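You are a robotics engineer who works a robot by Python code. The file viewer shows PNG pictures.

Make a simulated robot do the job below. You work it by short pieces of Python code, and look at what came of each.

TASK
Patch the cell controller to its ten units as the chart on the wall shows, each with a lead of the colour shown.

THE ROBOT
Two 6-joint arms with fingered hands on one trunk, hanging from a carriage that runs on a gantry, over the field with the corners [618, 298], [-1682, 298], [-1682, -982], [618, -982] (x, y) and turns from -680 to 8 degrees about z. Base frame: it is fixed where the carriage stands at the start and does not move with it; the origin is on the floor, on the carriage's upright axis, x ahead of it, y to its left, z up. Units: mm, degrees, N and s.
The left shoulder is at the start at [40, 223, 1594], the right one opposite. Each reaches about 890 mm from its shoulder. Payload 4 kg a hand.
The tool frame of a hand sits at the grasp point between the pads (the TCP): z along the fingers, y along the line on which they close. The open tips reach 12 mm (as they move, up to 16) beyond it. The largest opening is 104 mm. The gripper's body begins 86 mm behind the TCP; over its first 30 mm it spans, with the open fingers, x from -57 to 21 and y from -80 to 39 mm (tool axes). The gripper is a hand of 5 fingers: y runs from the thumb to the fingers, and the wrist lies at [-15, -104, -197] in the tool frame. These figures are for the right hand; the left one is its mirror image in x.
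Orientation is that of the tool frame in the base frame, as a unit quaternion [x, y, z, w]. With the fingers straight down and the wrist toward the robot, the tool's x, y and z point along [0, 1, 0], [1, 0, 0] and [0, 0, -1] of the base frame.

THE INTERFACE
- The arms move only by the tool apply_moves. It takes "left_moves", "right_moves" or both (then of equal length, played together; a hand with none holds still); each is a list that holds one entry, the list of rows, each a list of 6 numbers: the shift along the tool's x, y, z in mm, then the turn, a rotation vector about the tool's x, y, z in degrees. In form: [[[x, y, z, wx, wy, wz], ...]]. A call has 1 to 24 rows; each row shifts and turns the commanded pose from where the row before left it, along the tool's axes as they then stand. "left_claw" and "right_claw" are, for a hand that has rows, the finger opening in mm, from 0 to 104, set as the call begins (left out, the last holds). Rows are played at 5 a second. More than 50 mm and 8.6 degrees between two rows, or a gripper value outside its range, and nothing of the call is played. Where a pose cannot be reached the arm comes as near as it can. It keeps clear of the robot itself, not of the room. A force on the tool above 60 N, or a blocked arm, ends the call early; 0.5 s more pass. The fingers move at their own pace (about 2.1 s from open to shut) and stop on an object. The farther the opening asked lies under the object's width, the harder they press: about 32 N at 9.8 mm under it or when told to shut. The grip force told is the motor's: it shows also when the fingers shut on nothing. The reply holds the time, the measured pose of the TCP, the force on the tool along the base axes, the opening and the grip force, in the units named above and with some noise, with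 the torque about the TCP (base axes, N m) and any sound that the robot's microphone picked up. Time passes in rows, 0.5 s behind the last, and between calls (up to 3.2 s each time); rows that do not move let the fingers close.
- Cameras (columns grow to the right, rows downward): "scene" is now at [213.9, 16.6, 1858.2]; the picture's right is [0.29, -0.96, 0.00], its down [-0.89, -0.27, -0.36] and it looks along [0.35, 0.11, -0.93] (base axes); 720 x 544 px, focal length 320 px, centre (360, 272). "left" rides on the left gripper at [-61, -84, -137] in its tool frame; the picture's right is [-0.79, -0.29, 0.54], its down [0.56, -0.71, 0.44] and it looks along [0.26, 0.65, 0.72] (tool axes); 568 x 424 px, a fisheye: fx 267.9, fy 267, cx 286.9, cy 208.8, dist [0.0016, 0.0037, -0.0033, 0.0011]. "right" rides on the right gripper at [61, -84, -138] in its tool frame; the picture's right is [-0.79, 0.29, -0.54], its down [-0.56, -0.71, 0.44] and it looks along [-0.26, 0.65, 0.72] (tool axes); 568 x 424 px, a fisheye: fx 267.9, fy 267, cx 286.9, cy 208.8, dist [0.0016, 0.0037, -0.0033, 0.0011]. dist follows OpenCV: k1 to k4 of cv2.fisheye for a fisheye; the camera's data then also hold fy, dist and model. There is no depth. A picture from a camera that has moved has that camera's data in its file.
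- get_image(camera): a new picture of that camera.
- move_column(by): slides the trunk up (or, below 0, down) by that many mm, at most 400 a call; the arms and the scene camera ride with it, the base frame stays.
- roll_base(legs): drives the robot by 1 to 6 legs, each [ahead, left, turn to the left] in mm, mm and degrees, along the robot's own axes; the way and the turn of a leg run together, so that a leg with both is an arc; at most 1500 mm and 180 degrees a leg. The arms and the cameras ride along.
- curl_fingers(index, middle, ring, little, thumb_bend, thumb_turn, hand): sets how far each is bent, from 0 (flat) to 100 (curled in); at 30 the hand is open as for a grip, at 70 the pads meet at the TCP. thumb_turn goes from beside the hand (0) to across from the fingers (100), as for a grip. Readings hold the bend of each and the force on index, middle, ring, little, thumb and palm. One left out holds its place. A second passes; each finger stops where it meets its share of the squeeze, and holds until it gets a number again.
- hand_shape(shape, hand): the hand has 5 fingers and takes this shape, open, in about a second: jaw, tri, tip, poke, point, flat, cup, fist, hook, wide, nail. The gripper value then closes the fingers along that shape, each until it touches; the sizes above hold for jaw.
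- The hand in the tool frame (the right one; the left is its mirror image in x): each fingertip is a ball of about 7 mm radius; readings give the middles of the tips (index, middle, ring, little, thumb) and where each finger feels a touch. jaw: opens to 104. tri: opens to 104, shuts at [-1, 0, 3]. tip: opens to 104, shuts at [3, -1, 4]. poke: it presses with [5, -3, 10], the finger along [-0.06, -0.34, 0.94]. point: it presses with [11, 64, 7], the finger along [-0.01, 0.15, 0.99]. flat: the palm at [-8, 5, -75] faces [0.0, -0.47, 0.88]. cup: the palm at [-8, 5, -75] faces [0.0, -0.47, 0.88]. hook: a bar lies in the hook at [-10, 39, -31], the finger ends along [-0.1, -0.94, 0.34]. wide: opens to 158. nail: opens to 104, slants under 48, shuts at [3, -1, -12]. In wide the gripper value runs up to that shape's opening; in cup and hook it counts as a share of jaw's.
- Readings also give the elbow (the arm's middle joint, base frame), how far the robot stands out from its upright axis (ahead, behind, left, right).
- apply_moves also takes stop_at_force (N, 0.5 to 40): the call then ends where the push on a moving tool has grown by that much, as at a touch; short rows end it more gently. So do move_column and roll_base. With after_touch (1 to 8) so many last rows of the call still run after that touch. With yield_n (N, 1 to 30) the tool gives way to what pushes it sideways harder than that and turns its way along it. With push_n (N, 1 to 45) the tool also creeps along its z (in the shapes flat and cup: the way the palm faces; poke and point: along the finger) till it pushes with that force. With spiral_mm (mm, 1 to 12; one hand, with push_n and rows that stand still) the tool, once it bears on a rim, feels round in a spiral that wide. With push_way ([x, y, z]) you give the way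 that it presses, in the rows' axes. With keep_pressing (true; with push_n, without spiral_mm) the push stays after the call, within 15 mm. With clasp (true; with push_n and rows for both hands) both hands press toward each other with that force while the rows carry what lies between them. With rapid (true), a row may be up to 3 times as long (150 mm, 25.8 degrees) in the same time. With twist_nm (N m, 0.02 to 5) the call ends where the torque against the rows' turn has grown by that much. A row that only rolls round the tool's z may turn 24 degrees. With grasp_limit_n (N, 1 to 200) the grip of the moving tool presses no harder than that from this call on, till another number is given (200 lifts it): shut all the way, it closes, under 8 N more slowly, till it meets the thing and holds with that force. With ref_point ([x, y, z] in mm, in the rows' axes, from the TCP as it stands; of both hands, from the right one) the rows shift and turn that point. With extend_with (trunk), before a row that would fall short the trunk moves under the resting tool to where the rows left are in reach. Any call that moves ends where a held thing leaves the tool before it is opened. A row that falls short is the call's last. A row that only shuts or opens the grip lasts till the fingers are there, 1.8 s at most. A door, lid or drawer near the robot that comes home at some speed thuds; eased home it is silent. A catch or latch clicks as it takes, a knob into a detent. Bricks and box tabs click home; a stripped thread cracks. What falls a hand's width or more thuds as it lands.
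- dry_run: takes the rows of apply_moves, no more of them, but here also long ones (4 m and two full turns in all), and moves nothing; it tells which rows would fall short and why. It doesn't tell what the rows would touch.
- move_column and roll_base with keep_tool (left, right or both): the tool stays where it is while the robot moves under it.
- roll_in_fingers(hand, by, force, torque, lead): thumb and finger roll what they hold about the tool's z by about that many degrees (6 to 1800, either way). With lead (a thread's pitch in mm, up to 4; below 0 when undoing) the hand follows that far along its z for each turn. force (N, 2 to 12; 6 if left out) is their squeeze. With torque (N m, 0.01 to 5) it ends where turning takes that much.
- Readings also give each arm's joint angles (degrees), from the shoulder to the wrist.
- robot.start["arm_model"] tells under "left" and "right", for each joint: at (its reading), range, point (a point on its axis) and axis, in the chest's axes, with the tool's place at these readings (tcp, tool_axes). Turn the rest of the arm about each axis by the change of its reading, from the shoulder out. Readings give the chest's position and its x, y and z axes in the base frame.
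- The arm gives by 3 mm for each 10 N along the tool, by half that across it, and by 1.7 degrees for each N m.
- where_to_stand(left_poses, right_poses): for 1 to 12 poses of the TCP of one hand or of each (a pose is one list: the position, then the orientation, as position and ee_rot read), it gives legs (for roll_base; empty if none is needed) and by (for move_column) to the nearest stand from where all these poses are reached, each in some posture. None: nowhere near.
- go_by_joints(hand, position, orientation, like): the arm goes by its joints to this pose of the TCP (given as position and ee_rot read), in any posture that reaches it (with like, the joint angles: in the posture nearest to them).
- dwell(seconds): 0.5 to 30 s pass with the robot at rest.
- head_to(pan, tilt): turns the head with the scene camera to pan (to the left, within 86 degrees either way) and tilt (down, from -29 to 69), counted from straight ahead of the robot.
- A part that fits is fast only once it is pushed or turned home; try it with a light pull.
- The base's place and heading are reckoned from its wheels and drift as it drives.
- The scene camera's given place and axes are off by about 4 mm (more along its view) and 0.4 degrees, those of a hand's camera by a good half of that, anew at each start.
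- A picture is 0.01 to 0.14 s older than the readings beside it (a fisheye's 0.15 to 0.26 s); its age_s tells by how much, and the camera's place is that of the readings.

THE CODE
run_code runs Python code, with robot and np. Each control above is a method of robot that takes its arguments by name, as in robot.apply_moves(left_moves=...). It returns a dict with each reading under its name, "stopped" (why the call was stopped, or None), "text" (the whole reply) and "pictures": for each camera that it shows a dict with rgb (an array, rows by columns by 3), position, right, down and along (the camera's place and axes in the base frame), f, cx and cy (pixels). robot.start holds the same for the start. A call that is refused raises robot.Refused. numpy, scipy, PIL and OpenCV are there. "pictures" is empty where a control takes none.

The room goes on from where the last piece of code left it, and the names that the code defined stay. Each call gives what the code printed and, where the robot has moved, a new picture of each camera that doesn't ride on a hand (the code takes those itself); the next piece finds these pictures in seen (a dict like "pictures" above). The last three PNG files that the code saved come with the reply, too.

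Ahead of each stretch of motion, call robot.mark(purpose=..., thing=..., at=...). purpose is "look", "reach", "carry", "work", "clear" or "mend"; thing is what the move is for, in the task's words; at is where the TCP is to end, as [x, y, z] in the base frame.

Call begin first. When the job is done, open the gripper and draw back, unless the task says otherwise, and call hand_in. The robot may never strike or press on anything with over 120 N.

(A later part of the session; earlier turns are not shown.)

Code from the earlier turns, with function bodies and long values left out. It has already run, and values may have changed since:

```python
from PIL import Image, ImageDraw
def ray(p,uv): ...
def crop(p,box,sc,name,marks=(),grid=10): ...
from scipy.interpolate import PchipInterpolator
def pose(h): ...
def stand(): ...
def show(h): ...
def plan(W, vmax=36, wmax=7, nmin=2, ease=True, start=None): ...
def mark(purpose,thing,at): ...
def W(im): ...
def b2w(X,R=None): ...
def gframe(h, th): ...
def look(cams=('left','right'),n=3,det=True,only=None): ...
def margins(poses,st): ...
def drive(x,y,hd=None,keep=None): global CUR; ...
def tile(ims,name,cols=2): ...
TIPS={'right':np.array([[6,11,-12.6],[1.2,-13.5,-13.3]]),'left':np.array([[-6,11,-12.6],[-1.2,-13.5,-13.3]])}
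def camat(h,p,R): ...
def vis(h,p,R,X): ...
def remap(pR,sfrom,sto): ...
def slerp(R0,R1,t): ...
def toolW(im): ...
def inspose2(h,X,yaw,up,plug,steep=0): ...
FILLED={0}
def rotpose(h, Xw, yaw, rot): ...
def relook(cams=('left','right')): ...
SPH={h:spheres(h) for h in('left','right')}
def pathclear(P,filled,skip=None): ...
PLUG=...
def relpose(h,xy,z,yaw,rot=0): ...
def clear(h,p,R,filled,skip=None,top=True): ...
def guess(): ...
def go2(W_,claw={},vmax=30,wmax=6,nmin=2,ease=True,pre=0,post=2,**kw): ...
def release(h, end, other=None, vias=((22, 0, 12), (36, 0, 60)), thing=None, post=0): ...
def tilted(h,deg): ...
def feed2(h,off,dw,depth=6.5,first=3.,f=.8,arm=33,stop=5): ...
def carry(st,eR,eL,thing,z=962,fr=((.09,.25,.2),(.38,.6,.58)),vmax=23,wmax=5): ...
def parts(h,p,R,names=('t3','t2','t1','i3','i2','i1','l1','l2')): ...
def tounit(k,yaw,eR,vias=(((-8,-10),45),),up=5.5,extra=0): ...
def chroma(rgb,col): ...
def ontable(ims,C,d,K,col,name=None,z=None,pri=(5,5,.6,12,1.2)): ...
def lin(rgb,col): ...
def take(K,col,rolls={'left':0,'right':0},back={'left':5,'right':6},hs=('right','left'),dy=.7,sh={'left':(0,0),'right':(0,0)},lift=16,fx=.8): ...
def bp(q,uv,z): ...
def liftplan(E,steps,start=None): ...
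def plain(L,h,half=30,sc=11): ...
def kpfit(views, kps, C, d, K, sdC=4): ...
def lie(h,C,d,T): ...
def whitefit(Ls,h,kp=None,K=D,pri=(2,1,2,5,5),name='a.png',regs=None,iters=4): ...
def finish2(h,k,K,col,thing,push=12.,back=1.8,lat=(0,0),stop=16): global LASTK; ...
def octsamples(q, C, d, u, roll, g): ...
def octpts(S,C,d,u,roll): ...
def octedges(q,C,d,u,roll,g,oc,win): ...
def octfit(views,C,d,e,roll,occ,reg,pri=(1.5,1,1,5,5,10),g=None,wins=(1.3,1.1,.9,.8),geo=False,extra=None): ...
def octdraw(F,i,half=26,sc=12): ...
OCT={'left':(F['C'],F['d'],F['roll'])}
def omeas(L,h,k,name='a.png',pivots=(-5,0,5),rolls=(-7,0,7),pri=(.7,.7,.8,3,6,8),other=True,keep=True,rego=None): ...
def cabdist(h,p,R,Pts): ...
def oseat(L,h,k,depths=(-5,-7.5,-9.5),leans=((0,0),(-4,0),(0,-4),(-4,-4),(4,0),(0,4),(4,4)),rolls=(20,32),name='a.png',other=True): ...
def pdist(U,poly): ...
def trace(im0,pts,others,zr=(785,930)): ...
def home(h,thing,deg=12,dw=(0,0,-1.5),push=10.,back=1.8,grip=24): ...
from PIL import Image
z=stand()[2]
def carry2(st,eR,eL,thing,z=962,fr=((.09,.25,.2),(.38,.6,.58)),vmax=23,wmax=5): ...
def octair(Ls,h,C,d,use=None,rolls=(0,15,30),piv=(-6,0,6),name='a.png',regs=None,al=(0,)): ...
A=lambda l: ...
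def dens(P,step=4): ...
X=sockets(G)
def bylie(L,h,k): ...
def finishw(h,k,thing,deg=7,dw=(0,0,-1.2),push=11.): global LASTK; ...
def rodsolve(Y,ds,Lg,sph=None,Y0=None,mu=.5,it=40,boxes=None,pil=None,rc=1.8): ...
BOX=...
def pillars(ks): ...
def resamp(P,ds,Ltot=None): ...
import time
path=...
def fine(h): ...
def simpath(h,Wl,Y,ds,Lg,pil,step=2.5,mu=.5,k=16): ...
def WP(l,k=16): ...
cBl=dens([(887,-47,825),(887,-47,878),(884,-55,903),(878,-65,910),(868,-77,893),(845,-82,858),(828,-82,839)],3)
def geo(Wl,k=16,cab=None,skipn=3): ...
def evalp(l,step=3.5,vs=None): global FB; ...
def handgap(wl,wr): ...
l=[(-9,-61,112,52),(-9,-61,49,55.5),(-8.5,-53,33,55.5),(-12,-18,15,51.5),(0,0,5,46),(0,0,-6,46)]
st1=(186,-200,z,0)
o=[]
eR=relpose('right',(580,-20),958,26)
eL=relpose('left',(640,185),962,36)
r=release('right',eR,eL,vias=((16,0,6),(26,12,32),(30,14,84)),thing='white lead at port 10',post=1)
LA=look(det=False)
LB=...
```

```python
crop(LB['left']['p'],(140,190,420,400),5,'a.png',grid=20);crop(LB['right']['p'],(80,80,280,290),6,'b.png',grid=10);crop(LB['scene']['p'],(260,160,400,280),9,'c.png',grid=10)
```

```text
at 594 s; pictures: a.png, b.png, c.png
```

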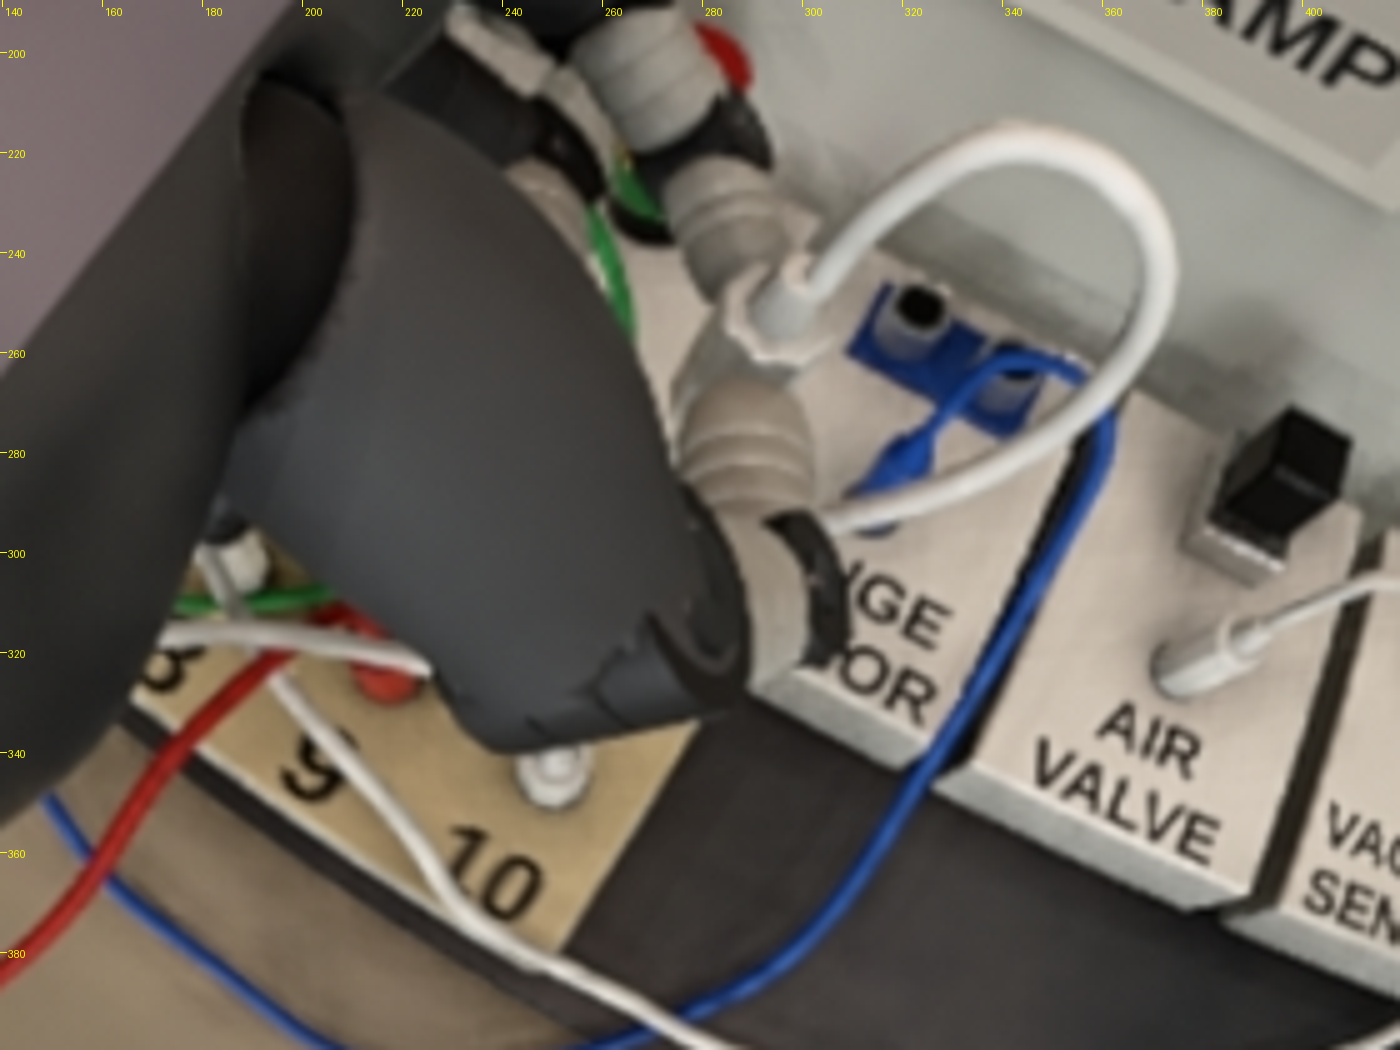

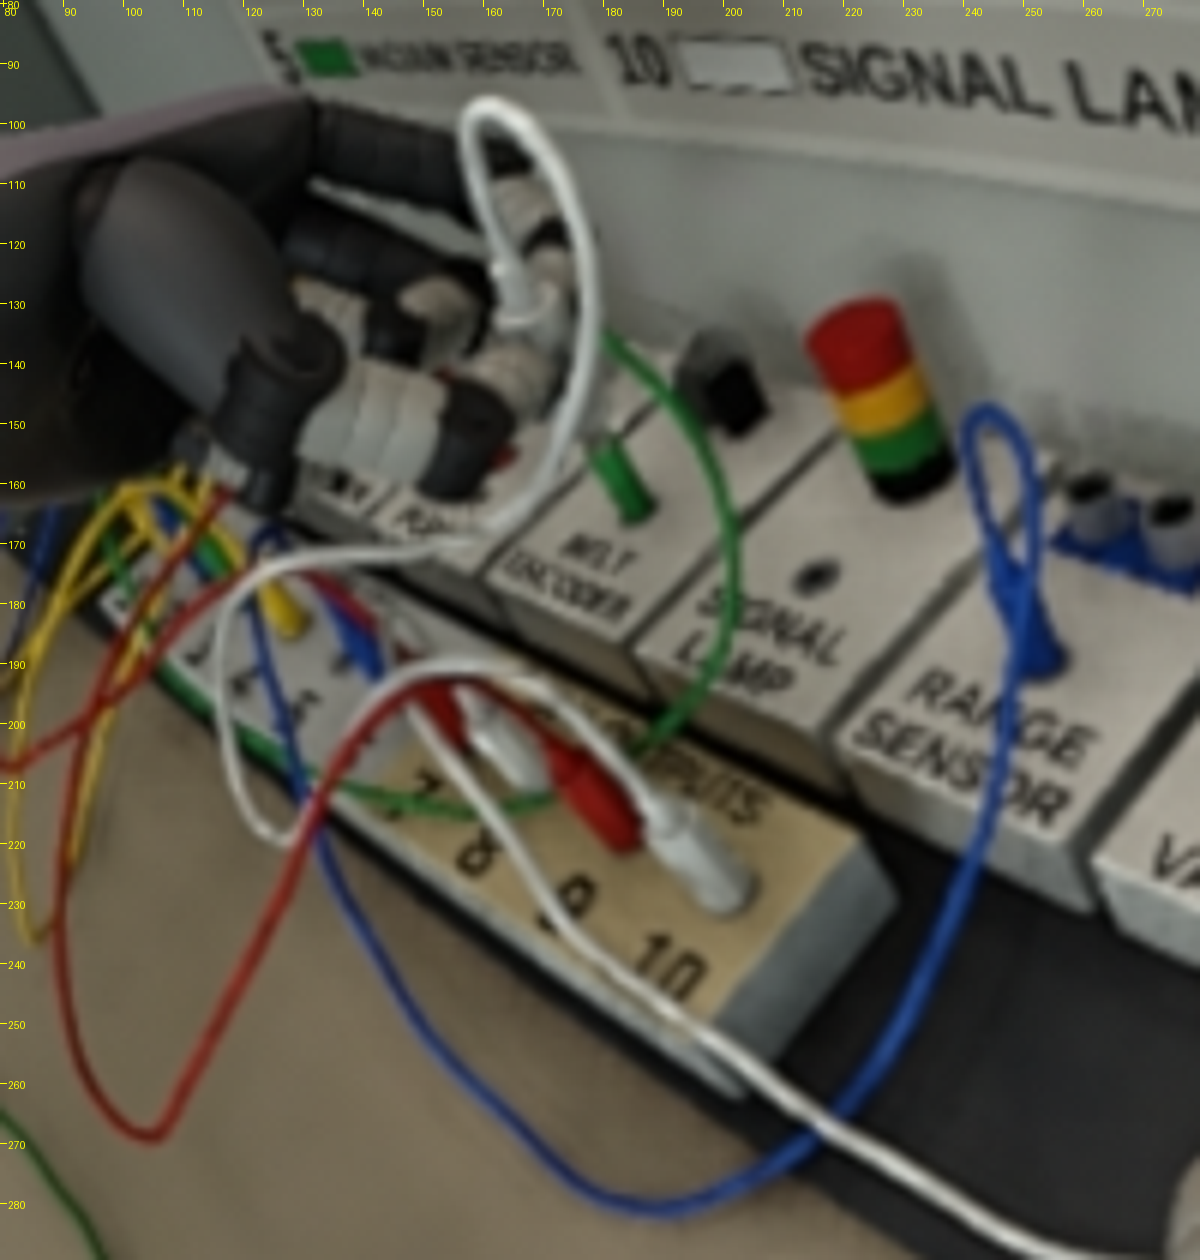

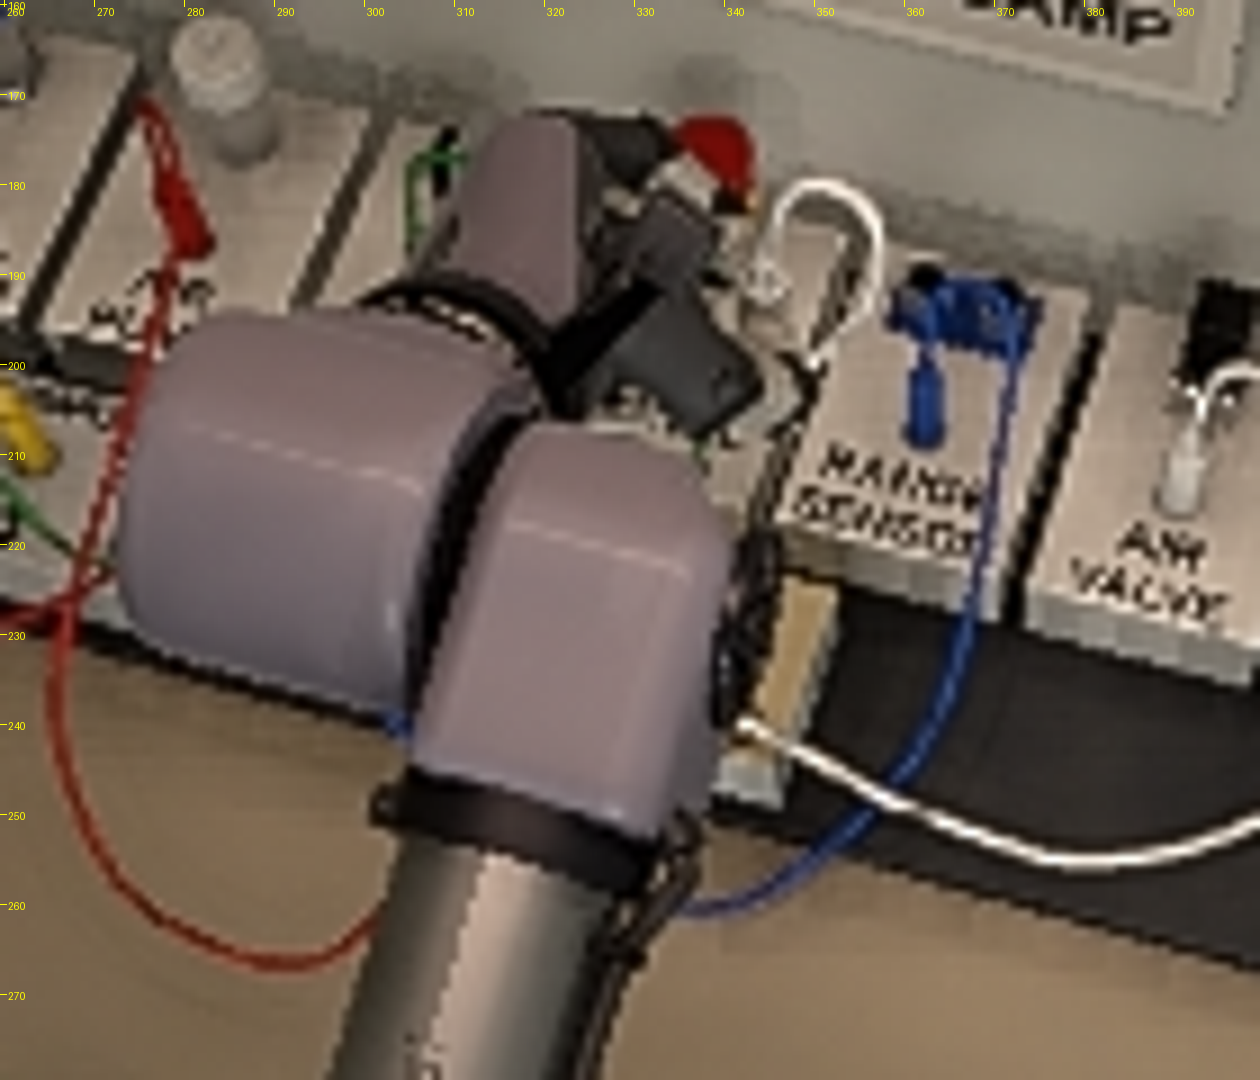

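```python
wr=A([(164,123),(160,112),(157.5,102),(160,97),(166,99),(172,108),(176,120),(177.5,133),(175,148),(171,159),(163,167),(150,171),(135,172),(123,175),(117,184),(116,197),(119,211),(126,219)])
ws=A([(345,189),(346,183),(350,180),(354,181),(357,186),(356,193),(351,199),(346,203)])
Wc=trace(LB['left'],[(312,235),(327,224),(345,218),(362,224),(371,240),(368,256),(357,271),(340,283),(322,290),(306,294)],[(LB['right'],wr),(LB['scene'],ws)],zr=(880,1050))
Wd=trace(LB['left'],[(224,323),(205,318),(188,316),(174,316)],[(LB['right'],A([(186,210),(178,200),(168,193),(158,190),(148,192),(140,199),(133,211)]))],zr=(860,940))
p,R=toolW(LB['left']);print(p+R@PLUG['left'][0],R@PLUG['left'][1]);parts('left',*pose('left'))
q=W(LB['right'])
for u in [(163,167),(150,171),(135,172),(123,175),(117,184),(116,197),(119,211),(126,219)]:
    r=ray(q,A(u));print(u,[np.round(q['position']+r*(zz-q['position'][2])/r[2]).astype(int).tolist() for zz in(930,915,900,870,840)])
```

```text
[829. -20. 992.] [0.4 0. ] z range 990.0 993.0
[ 830.  -24. 1004.] [0.2 0.1] z range 988.0 1005.0
[ 832.  -30. 1012.] [0.4 0.2] z range 1004.0 1013.0
[ 830.  -38. 1016.] [0.  0.5] z range 1011.0 1017.0
[ 823.  -44. 1017.] [0.4 0.5] z range 1007.0 1017.0
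[829. -49. 999.] [0.5 0.7] z range 997.0 1011.0
[826. -49. 987.] [0.4 1. ] z range 985.0 1001.0
[823. -46. 974.] [0.3 0.6] z range 973.0 975.0
[819. -40. 963.] [0.1 0.5] z range 962.0 964.0
[816. -33. 954.] [0.2 0.2] z range 953.0 955.0
[784.   4. 907.] [0.1] z range 904.0 909.0
[780.  19. 903.] [0.1] z range 901.0 905.0
[774.  31. 898.] [0.1] z range 896.0 900.0
[768.  42. 892.] [0.1] z range 890.0 894.0
[828.75 -13.51 931.23] [-0.02  0.05 -1.  ]
t3 [819. -18. 961.] [803. -31. 963.] r 9.0
t2 [803. -31. 963.] [779. -17. 993.] r 11.0
t1 [779. -17. 993.] [ 776.   12. 1027.] r 15.0
i3 [837.  -7. 962.] [850.   6. 963.] r 7.5
i2 [850.   6. 963.] [855.  27. 977.] r 8.5
i1 [855.  27. 977.] [ 833.   43. 1007.] r 10.0
l1 [802.  44. 951.] [794.  73. 971.] r 9.5
l2 [787.  30. 954.] [802.  44. 951.] r 8.5
(163, 167) [[805, -3, 930], [813, 21, 915], [821, 45, 900], [837, 93, 870], [852, 141, 840]]
(150, 171) [[793, 12, 930], [800, 37, 915], [807, 63, 900], [820, 114, 870], [834, 164, 840]]
(135, 172) [[783, 38, 930], [788, 66, 915], [794, 93, 900], [806, 149, 870], [817, 204, 840]]
(123, 175) [[770, 57, 930], [775, 86, 915], [780, 115, 900], [790, 174, 870], [799, 233, 840]]
(117, 184) [[756, 51, 930], [759, 80, 915], [763, 108, 900], [769, 166, 870], [776, 223, 840]]
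(116, 197) [[741, 28, 930], [744, 55, 915], [746, 82, 900], [750, 135, 870], [755, 189, 840]]
(119, 211) [[731, 0, 930], [732, 24, 915], [733, 49, 900], [736, 97, 870], [738, 146, 840]]
(126, 219) [[729, -22, 930], [730, 0, 915], [731, 22, 900], [734, 67, 870], [736, 112, 840]]
at 594 s; pictures: none, as the robot has not moved
```

```python
import scipy.sparse as sps,scipy.sparse.linalg as spl
class Rods:
    def __init__(s,Ys,Lg=120,fb=None,mu=.5,rc=1.8):
        s.n=[len(y) for y in Ys];s.o=np.r_[0,np.cumsum(s.n)];s.Y=np.concatenate(Ys).astype(float);s.mu=mu;s.rc=rc;N=len(s.Y);s.EI=Lg**3
        s.seg=np.concatenate([np.arange(a,b-1) for a,b in zip(s.o[:-1],s.o[1:])]);s.rid=np.repeat(np.arange(len(Ys)),s.n)
        s.dsr=[np.median(np.linalg.norm(np.diff(y,axis=0),axis=1)) for y in Ys];s.ds=np.array(s.dsr)[s.rid];B=[]
        for n,d in zip(s.n,s.dsr):
            D2=sps.diags([1,-2,1],[0,1,2],(n-2,n));B.append(D2.T@D2*s.EI/d**3)
        s.KB=sps.kron(sps.block_diag(B),sps.eye(3)).tocsr();fx=np.concatenate([[a,a+1,b-2,b-1] for a,b in zip(s.o[:-1],s.o[1:])]);m=np.ones((N,3),bool);m[fx]=False;s.free=np.where(m.ravel())[0]
        s.F=np.zeros((N,3));s.F[:,2]=-s.ds
        if fb is not None: s.F[:26,:2]+=s.ds[:26,None]*np.array(fb)
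    def rod(s,i): return s.Y[s.o[i]:s.o[i+1]]
    def solve(s,Y0,sph,it=20):
        Y=s.Y;N=len(Y);ks=3e3;kc=2e3;rc=s.rc;I=np.eye(3);i0=s.seg
        mid=(Y[i0]+Y[i0+1])/2;dm=np.linalg.norm(mid[:,None]-mid[None],axis=2);pa,pb=np.where(np.triu(dm<22,1)&((s.rid[i0][:,None]!=s.rid[i0][None])|(np.abs(i0[:,None]-i0[None])>4)));pa,pb=i0[pa],i0[pb]
        C,Rr,mv,own=sph;near=np.linalg.norm(mid[:,None]-C[None],axis=2)-Rr[None]<16;near[np.ix_((i0>=s.o[1])&(i0<s.o[1]+3),own)]=False;sa,sb=np.where(near);sa=i0[sa]
        for _ in range(it):
            g=(s.KB@Y.ravel()).reshape(N,3)-s.F;rows=[];cols=[];vals=[]
            def add(ix,w,f,M):
                for a in range(ix.shape[1]):
                    np.add.at(g,ix[:,a],w[:,a,None]*f)
                    for b in range(ix.shape[1]):
                        rows.append((3*ix[:,a,None,None]+np.arange(3)[:,None]+np.zeros(3,int)).ravel());cols.append((3*ix[:,b,None,None]+np.arange(3)[None]+np.zeros((3,1),int)).ravel());vals.append((w[:,a,None,None]*w[:,b,None,None]*M).ravel())
            def con(ix,w,pen,nr,m_):
                nn=nr[:,:,None]*nr[:,None];d=(w[:,:,None]*(Y[ix]-Y0[ix])).sum(1)-m_;d-=(d*nr).sum(1)[:,None]*nr;k=s.mu*kc*pen/np.sqrt((d*d).sum(1)+.04)
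                f=-kc*pen[:,None]*nr+k[:,None]*d;add(ix,w,f,kc*nn+k[:,None,None]*(I-nn));return f
            E=Y[i0+1]-Y[i0];l=np.linalg.norm(E,axis=1);t=E/l[:,None];f=ks*(l-s.ds[i0]);tt=t[:,:,None]*t[:,None]
            add(np.c_[i0,i0+1],np.tile([-1.,1.],(len(i0),1)),f[:,None]*t,ks*tt+(np.maximum(f,0)/l)[:,None,None]*(I-tt))
            for lo,hi in BOX:
                dd=Y-np.clip(Y,lo,hi);nd=np.linalg.norm(dd,axis=1);j=np.where(nd<rc)[0]
                if len(j): ins=nd[j]==0;con(j[:,None],np.ones((len(j),1)),np.where(ins,rc+.5,rc-nd[j]),np.where(ins[:,None],[0,0,1.],dd[j]/np.maximum(nd[j],1e-9)[:,None]),0)
            s.cf=np.zeros((0,3));s.cj=np.zeros(0,int);s.cp=np.zeros((0,3))
            if len(sa):
                a=Y[sa];u=Y[sa+1]-a;tt_=np.clip(((C[sb]-a)*u).sum(1)/(u*u).sum(1),0,1);dd=a+tt_[:,None]*u-C[sb];nd=np.linalg.norm(dd,axis=1);pe=Rr[sb]+rc-nd;j=np.where(pe>0)[0]
                if len(j): s.cf=con(np.c_[sa[j],sa[j]+1],np.c_[1-tt_[j],tt_[j]],pe[j],dd[j]/nd[j,None],mv[sb[j]]);s.cj=sb[j];s.cp=(a+tt_[:,None]*u)[j]
            if len(pa):
                a=Y[pa];u=Y[pa+1]-a;b=Y[pb];v=Y[pb+1]-b;w0=a-b;uu=(u*u).sum(1);uv=(u*v).sum(1);vv=(v*v).sum(1);uw=(u*w0).sum(1);vw=(v*w0).sum(1)
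                sc=np.clip((uv*vw-vv*uw)/(uu*vv-uv*uv+1e-6),0,1);tc=np.clip((uv*sc+vw)/vv,0,1);sc=np.clip((uv*tc-uw)/uu,0,1);dd=w0+sc[:,None]*u-tc[:,None]*v;nd=np.linalg.norm(dd,axis=1);j=np.where(nd<2*rc+.4)[0]
                if len(j): con(np.c_[pa[j],pa[j]+1,pb[j],pb[j]+1],np.c_[1-sc[j],sc[j],tc[j]-1,-tc[j]],2*rc+.4-nd[j],dd[j]/nd[j,None],0)
            H=(s.KB+sps.coo_matrix((np.concatenate(vals),(np.concatenate(rows),np.concatenate(cols))),shape=(3*N,3*N))+.5*sps.eye(3*N)).tocsr()[s.free][:,s.free]
            dx=-spl.spsolve(H.tocsc(),g.ravel()[s.free]);m=np.abs(dx).max();Y.ravel()[s.free]+=dx*min(1,.7/m);s.g=g
            if m<.03: break
def mkrod(P,d=8.,Ltot=None,v0=True,v1=False):
    P=A(P);s_=np.r_[0,np.cumsum(np.linalg.norm(np.diff(P,axis=0),axis=1))];Q=PchipInterpolator(s_,P)(np.linspace(0,s_[-1],2000));s_=np.r_[0,np.cumsum(np.linalg.norm(np.diff(Q,axis=0),axis=1))]
    n=int(round(s_[-1]/d));Y=np.array([np.interp(np.linspace(0,s_[-1],n+1),s_,Q[:,k]) for k in range(3)]).T;print('len %.0f'%s_[-1],end='; ');return Y
p,R=toolW(LB['left']);t_,d_=PLUG['left'];top=p+R@(t_-49.5*d_);dW=R@d_
w10=[top+8*dW,top,(829,-20,992),(830,-25,1005),(831,-32,1014),(829,-41,1016),(828,-49,1002),(826,-49,987),(823,-46,974),(816,-33,954),(806,-8,935),(797,25,921),(787,70,912),(776,108,907),(758,133,890),(743,122,868),(736,90,860),(746,64,878),(766,44,901),(777,26,907),(785,4,906),(793,-13,885),(795.7,-17,861),(795.7,-17,853)]
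RP=[path,w10,[(795,23,852),(795,23,861),(791,25,883),(779,28,899),(760,32,902),(739,34,897),(720,35,889),(700,39,878),(680,48,864)],
[(795,63,852),(795,63,861),(791,59,883),(776,44,894),(767,28,892),(758,3,879),(752,-12,861),(753,-32,838),(757,-58,816),(762,-84,803)],
[(795,103,852),(795,103,861),(793,105,880),(781,115,899),(760,133,900),(735,160,890),(712,185,878)],
[(887,-47,852),(887,-47,861),(887,-48,880),(884,-55,903),(878,-65,909),(868,-77,893),(845,-82,858),(828,-82,839),(804,-81,827),(781,-77,810)]]
RY=[mkrod(x) for x in RP]
```

```text
len 571; len 561; len 164; len 224; len 156; len 213;
at 594 s; pictures: none, as the robot has not moved
```

```python
import copy
def sim(S,Wl,h='left',step=3.,pil=None,frames=None,right=None):
    Q,Rr,N=fine(h);pil=pil or PIL2;isP=np.array([n=='PLUG' for n in N]);own=np.r_[isP,np.zeros(len(pil[0]),bool)];t_,d_=PLUG[h];cT=TIPS[h].mean(0);e_=gframe(h,46)[2]
    P=plan({h:Wl[1:]},step,2,ease=False,start={h:Wl[0]})[h];C0=None;log=[];a=S.o[1]
    for p,R in zip(*P):
        pw,Rw=b2w(p,R);C=Q@Rw.T+pw;mv=C-(C if C0 is None else C0);C0=C;Y0=S.Y.copy()
        S.Y[a]=pw+Rw@(t_-(49.5-S.dsr[1])*d_);S.Y[a+1]=pw+Rw@(t_-49.5*d_);dd=S.Y[a+1]-Y0[a+1];S.Y[a+2:a+10]+=dd*np.linspace(1,.1,8)[:,None]
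        S.solve(Y0,(np.r_[C,pil[0]],np.r_[Rr,pil[1]],np.r_[mv,pil[2]],own))
        c=pw+Rw@cT;M=np.cross(S.Y[a:a+2]-c,-S.g[a:a+2]).sum(0);k=own[S.cj];M=M+np.cross(S.cp[k]-c,S.cf[k]).sum(0)
        gap=[]
        for i in (0,1,5):
            Yd=dens(S.rod(i)[8 if i==1 else 0:],3);gap.append((np.linalg.norm(Yd[:,None]-C[isP][None],axis=2)-Rr[isP][None]-1.8).min())
        log.append([M@(Rw@e_)/S.EI*1e3]+gap+list(pw+Rw@t_))
        if frames is not None: frames.append((C,Rr,isP,[S.rod(i).copy() for i in range(len(S.n))]))
    return A(log)
def drawfr(fr,sc=2.4):
    C,Rr,isP,rods=fr;im=Image.new('RGB',(int(260*sc),int(420*sc)),(30,30,30));d=ImageDraw.Draw(im)
    f=lambda p:((160-p[1])*sc,(950-p[0])*sc);fz=lambda p:((160-p[1])*sc,(230+1005-p[2])*sc);it=[]
    cols=[(0,255,0),(255,255,255),(255,0,0),(180,180,140),(200,60,60),(80,120,255)]
    for F_,key in((f,lambda p:p[2]),(fz,lambda p:-p[0])):
        for c,r,ip in zip(C,Rr,isP):
            if r<16: u,v=F_(c);d.ellipse([u-r*sc,v-r*sc,u+r*sc,v+r*sc],outline=(255,200,0) if ip else (70,70,90))
        for y,c in zip(rods,cols): d.line([F_(p) for p in y],fill=c,width=3)
    for k in(15,16,17,7,8,9): u,v=f(X[k]);d.ellipse([u-8,v-8,u+8,v+8],outline=(255,0,255))
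    d.line([fz((0,160,820)),fz((0,-100,820))],fill=(150,150,150));return im
PIL2=pillars([0,1,2,3,5])
S0=Rods(RY,118,(-.8,.15),.5);cur=pose('left')
for _ in range(3): lg=sim(S0,[cur,(cur[0]+[0,0,.01],cur[1])])
print(lg[-1],np.round(S0.rod(1)[2:50:4]).astype(int).tolist())
t=time.time();S=copy.deepcopy(S0);fr=[];l=[(-10,-61,112,52),(-10,-61,50,55),(-9,-53,34,55),(-12,-17,15,51),(0,0,5,46),(0,0,-6,46)]
lg=sim(S,[cur]+WP(l),frames=fr);print(time.time()-t);print(np.round(lg[::4]).astype(int))
tile([drawfr(fr[int(i)]) for i in np.linspace(0,len(fr)-1,6)],'a.png')
```

```text
[ 51.43  56.41  10.86  70.42 828.44 -12.94 930.61] [[829, -18, 988], [831, -34, 1014], [827, -49, 994], [820, -41, 964], [810, -20, 943], [802, 7, 928], [794, 37, 918], [788, 67, 912], [780, 98, 909], [767, 126, 899], [749, 129, 877], [738, 104, 862]]
5.94245982170105
[[ 51  56  11  70 828 -13 931]
 [107  51  25  58 845 -17 932]
 [165  50  37  48 860 -20 932]
 [212  52  46  42 871 -22 932]
 [236  53  48  40 877 -24 932]
 [239  52  49  39 877 -24 930]
 [245  47  52  33 877 -24 920]
 [255  41  54  27 877 -24 906]
 [266  36  58  22 877 -24 890]
 [277  33  63  19 877 -24 876]
 [282  31  68  19 877 -22 864]
 [274  26  73  24 878 -15 854]
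 [252  18  74  33 877  -7 848]
 [218  10  75  44 876   5 842]
 [182   7  78  56 875  16 837]
 [157  14  84  66 878  27 832]
 [147  28  95  75 886  36 827]
 [153  34  98  76 887  37 818]]
at 594 s; pictures: none, as the robot has not moved
```

```python
def sheet(fr,n=6,name='a.png',sc=1.6):
    I=[drawfr(fr[int(i)],sc) for i in np.linspace(0,len(fr)-1,n)];w,h_=I[0].size;im=Image.new('RGB',(w*(n//2),h_*2))
    for i,x in enumerate(I): im.paste(x,((i%(n//2))*w,(i//(n//2))*h_))
    im.save(name)
sheet(fr,8)
for f_ in (fr[0],fr[20],fr[-1]): print(np.round(np.linalg.norm(np.diff(f_[3][1],axis=0),axis=1),1)[:12],np.round(f_[3][1][2:66:4]).astype(int).tolist())
```

```text
[8.  8.  8.1 8.1 8.1 7.9 8.  7.8 7.9 8.  8.  8. ] [[829, -18, 988], [831, -34, 1014], [827, -49, 994], [820, -41, 964], [810, -20, 943], [802, 7, 928], [794, 37, 918], [788, 67, 912], [780, 98, 909], [767, 126, 899], [749, 129, 877], [738, 104, 862], [740, 75, 868], [754, 55, 889], [772, 35, 905], [784, 6, 906]]
[ 8.   8.  10.   9.6  9.4  9.3 10.4  9.7 10.   9.7  8.   8. ] [[877, -27, 987], [854, -38, 1014], [827, -49, 994], [820, -41, 964], [810, -20, 943], [802, 7, 928], [794, 37, 918], [788, 67, 912], [780, 98, 909], [767, 126, 899], [749, 129, 877], [738, 104, 862], [740, 75, 868], [754, 55, 889], [772, 35, 905], [784, 6, 906]]
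[ 8.   8.  25.6 25.4 25.3 24.7 23.5 16.8 14.   9.3  8.   8. ] [[887, 34, 871], [859, -9, 958], [827, -49, 994], [820, -41, 964], [810, -20, 943], [802, 7, 928], [794, 37, 918], [788, 67, 912], [780, 98, 909], [767, 126, 899], [749, 129, 877], [738, 104, 862], [740, 75, 868], [754, 55, 889], [772, 35, 905], [784, 6, 906]]
at 594 s; pictures: a.png
```

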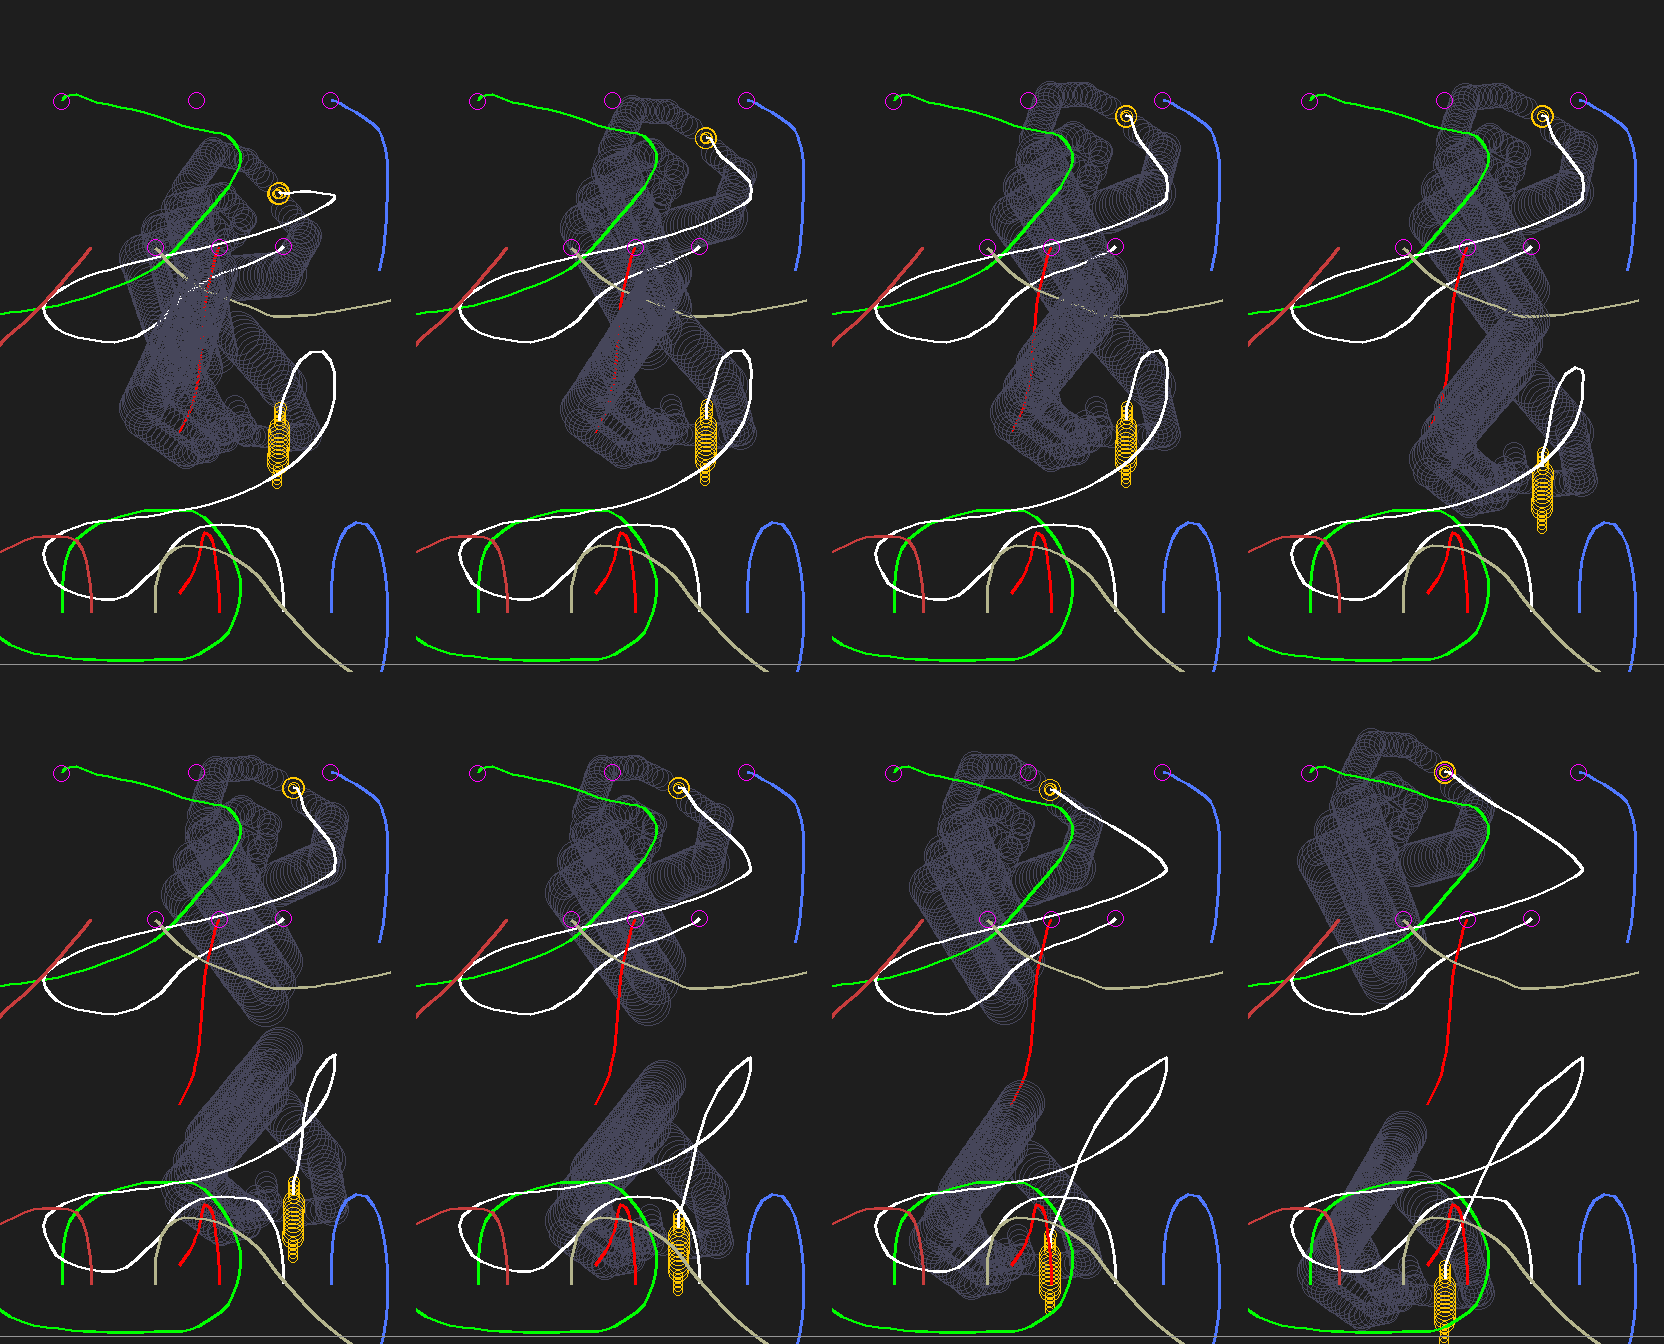

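```python
def mk(Lg,fb,mu):
    S=Rods(RY,Lg,fb,mu);S.Y=np.ascontiguousarray(S.Y)
    for _ in range(4): lg=sim(S,[cur,(cur[0]+[0,0,.01],cur[1])])
    print(lg[-1],np.round(S.rod(1)[2:62:4]).astype(int).tolist());return S
S0=mk(118,(-.8,.15),.5)
t=time.time();S=copy.deepcopy(S0);fr=[]
lg=sim(S,[cur]+WP(l),frames=fr);print(time.time()-t);print(np.round(lg[::4]).astype(int));sheet(fr,8)
```

```text
[  2.19  54.17  40.97  66.77 828.44 -12.94 930.61] [[828, -16, 988], [810, -26, 1008], [782, -33, 1003], [764, -27, 979], [759, -12, 952], [760, 7, 926], [762, 27, 901], [756, 46, 876], [739, 62, 855], [711, 67, 844], [684, 57, 850], [672, 37, 869], [681, 16, 890], [703, 0, 905], [733, -10, 910]]
5.520223140716553
[[  3  54  41  67 828 -13 931]
 [ -2  63  44  57 845 -17 932]
 [ -6  72  45  50 860 -20 932]
 [ -7  80  45  47 871 -22 932]
 [ -8  84  45  46 877 -24 932]
 [ -7  84  45  44 877 -24 930]
 [ -8  81  47  38 877 -24 920]
 [ -8  78  47  31 877 -24 906]
 [ -9  76  47  25 877 -24 890]
 [ -9  75  47  21 877 -24 876]
 [ -9  75  47  20 877 -22 864]
 [ -9  73  48  25 878 -15 854]
 [ -9  76  47  33 877  -7 848]
 [-10  76  48  44 876   5 842]
 [-10  77  47  56 875  16 837]
 [-11  84  47  66 878  27 832]
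 [-12  77  47  75 886  36 827]
 [-13  76  48  76 887  37 818]]
at 594 s; pictures: a.png
```

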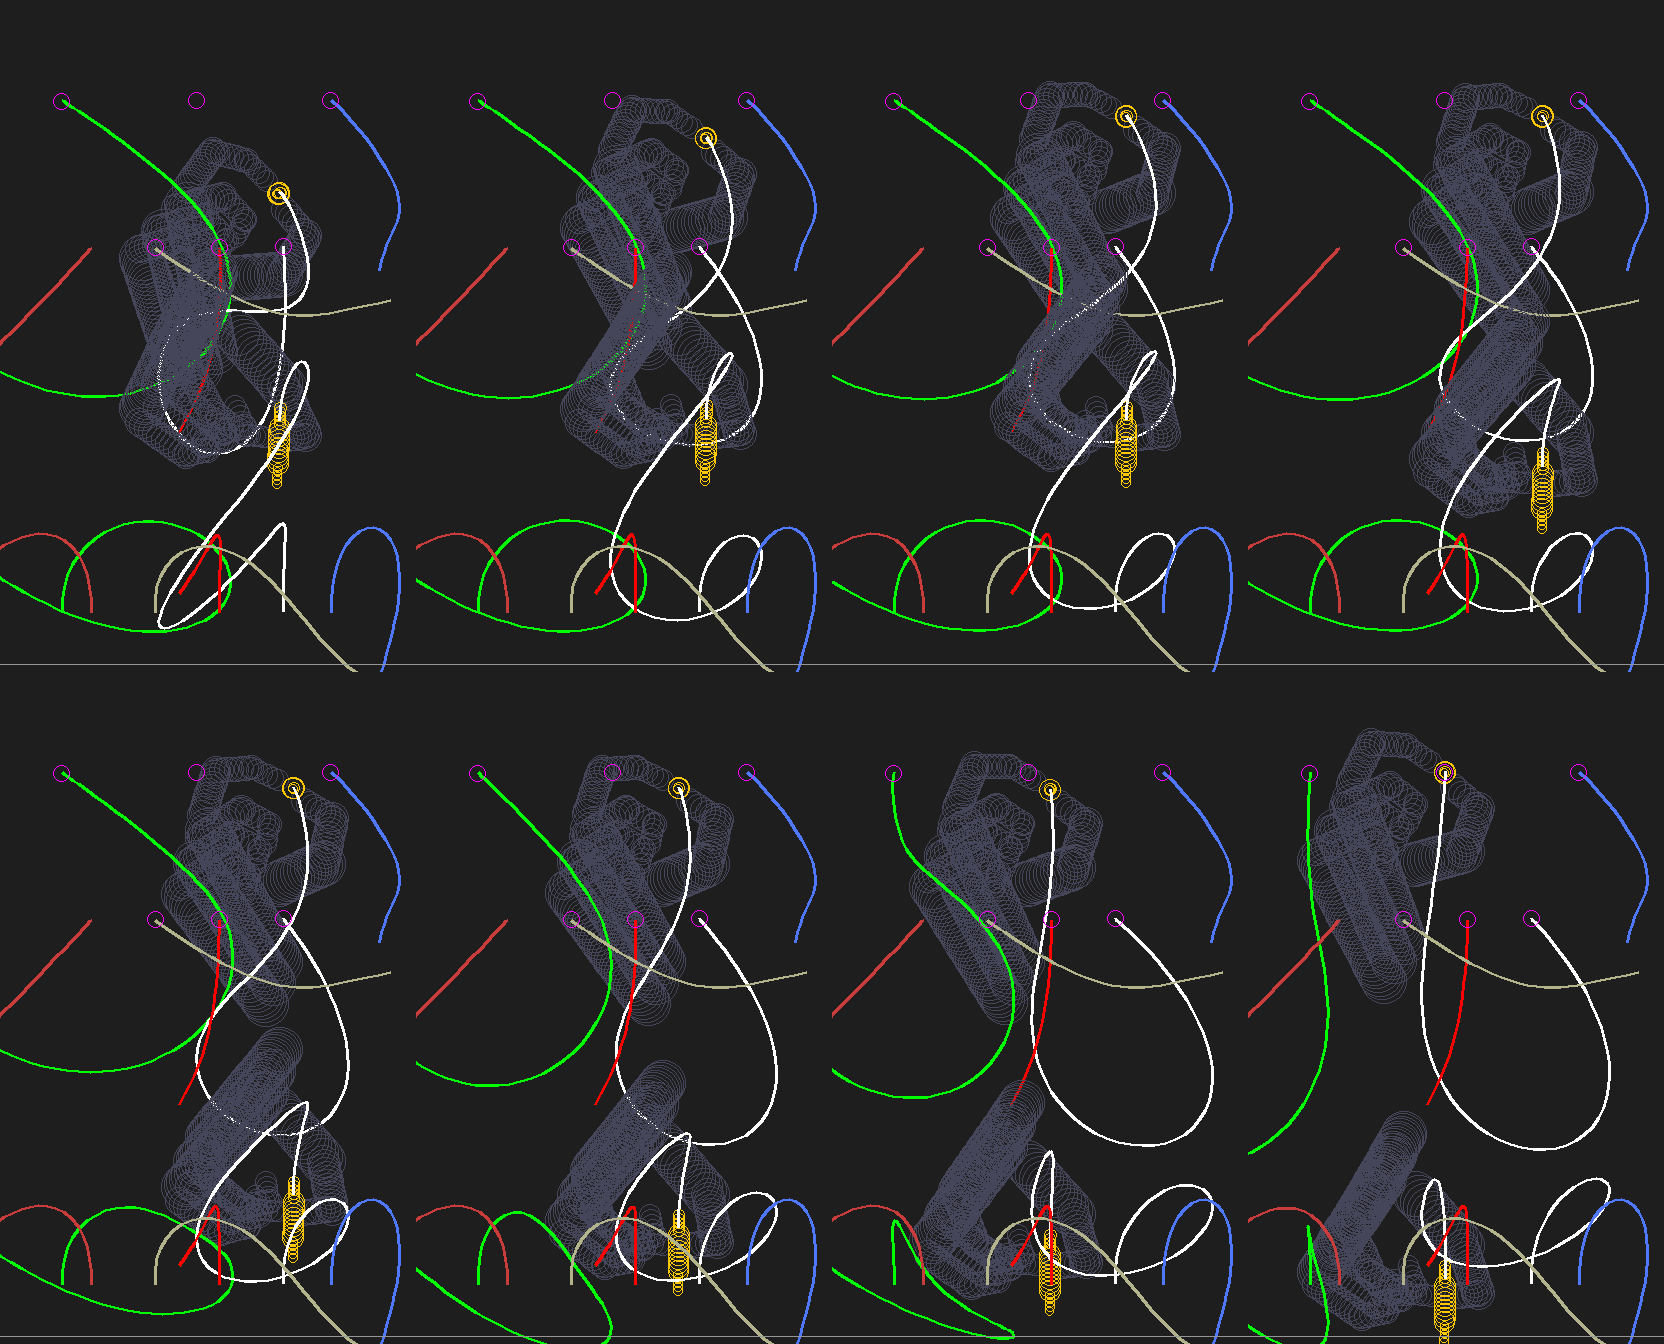

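```python
C,d,ro=OCT['left'];FL2=octair([LB],'left',C,d,rolls=(12,22,32),piv=(-4,0,4),name='a.png')
pl=tilted('left',1)
l=[(-9,-61,110,51),(-9,-61,50,55.5),(-8.5,-53,33,55.5),(-12,-18,15,51.5),(0,0,5.5,46)]
Wl=WP(l);print(geo(Wl+[Wl[-1]],cab=cBl,skipn=1),margins([('left',*w) for w in Wl],stand()))
eR=rotpose('right',(842,-140,940),24,0);print(clear('right',*eR,FILLED)[:2],[handgap(a,eR) for a in Wl],margins([('right',*eR)],stand()))
```

```text
64 along 6.4 below 2.0 eoff 0.3 tilt n -3.5 e 5.4 roll 15 tip [16.77  4.85  9.75]
71 along 6.3 below 1.8 eoff 0.2 tilt n -4.0 e 5.2 roll 11 tip [17.06  4.71  9.3 ]
69 along 6.8 below 1.9 eoff -0.1 tilt n -4.7 e 3.0 roll 32 tip [17.94  3.4   9.54]
68 along 6.6 below 1.4 eoff -0.3 tilt n -5.4 e 2.4 roll 10 tip [18.56  3.01  8.68]
68 along 6.9 below 2.0 eoff -0.1 tilt n -4.5 e 3.0 roll 29 tip [17.88  3.45  9.76]
68 along 6.9 below 2.0 eoff -0.0 tilt n -4.5 e 2.9 roll 29 tip [17.92  3.41  9.71]
sd [0.36 0.46 0.5 ] [[-0.0, 0.0, 0.0], [0.1, -0.1, -0.0]]
(('plug7', (10.4, 'l3')), (13.0, 't2')) [1.38 1.76 3.16 7.68 9.4 ]
[('card', (35.2, 'p3')), ('wall', (65.2, 'p3'))] [68, 70, 83, 124, 140] [3.32]
at 594 s; pictures: a.png
```

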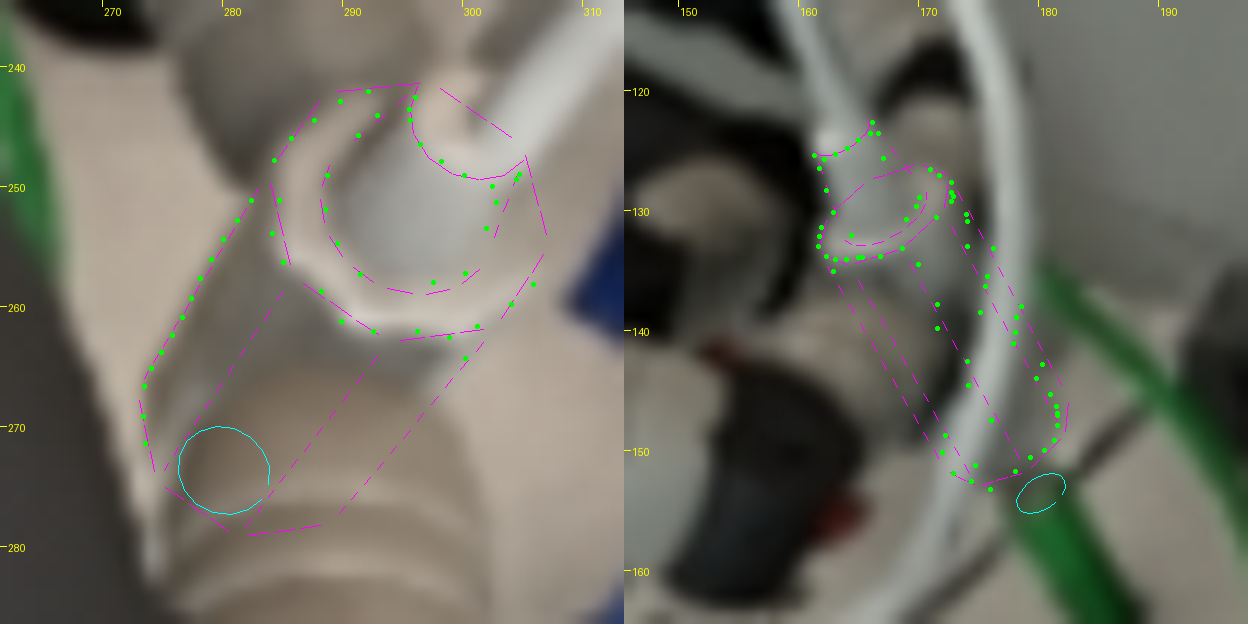

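```python
p0,R0=pose('right')
W1=[WP([(-14,-60,104,50)])[0],WP([(-9,-61,78,55)])[0],WP([(-9,-60,48,55.5)])[0]]
Wp={'left':W1,'right':[(p0+(eR[0]-p0)*A([s,s**.6,s*s]),slerp(R0,eR[1],s)) for s in(.55,.85,1)]}
pathclear(plan(Wp,16,4),FILLED)
mark('carry','white lead to the signal lamp',inspose2('left',X[16],46,5,PLUG['left'])[0])
r=go2(Wp,vmax=16,wmax=4,post=2);show('left')
L=relook(('left','right','scene'))
tile(plain(L,'left'),'a.png');crop(L['right']['p'],(60,100,300,330),5,'c.png',grid=20)
tile([crop(L[c]['p'],(0,0,568,424),1.7,None,grid=50) for c in('left','right')],'b.png')
```

```text
clear left ('orn16', (21.1, 'i1'), 10)
 clear right ('card', (28.4, 'p3'), 2)
 chk left rows 10 err 0.0 margin 1.0 dq 6 minq6 42 [ 25.98 -12.01  59.   -33.2  -42.23 101.61]
 chk right rows 10 err 0.0 margin -0.2 dq 7 minq6 60 [ 44.9  -16.65  44.04  30.25 -60.03   2.73]
t 596.9 stopped None left joints allow a turn about the tool's z of: [40.0, -90.0] | right joints allow a turn about the tool's z of: [20.0, -20.0]
left p [882.6, -27.1, 888.4] F [0.6, -1.1, 0.1] w 8.0 gf 5.9 ff [4.8, 0.1, 0.1, 0.1, 4.7, 0.0] q [ 26.  -12.   59.1 -32.9 -42.1 101.2]
[(0, 2, 0.45, [-0.01, 0.27, 0.07]), (0, 4, 0.32, [0.4, 0.45, -0.18]), (2, 0, 0.75, [-0.0, -0.07, 0.14])]
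at 597 s; pictures: scene, a.png, c.png, b.png
```

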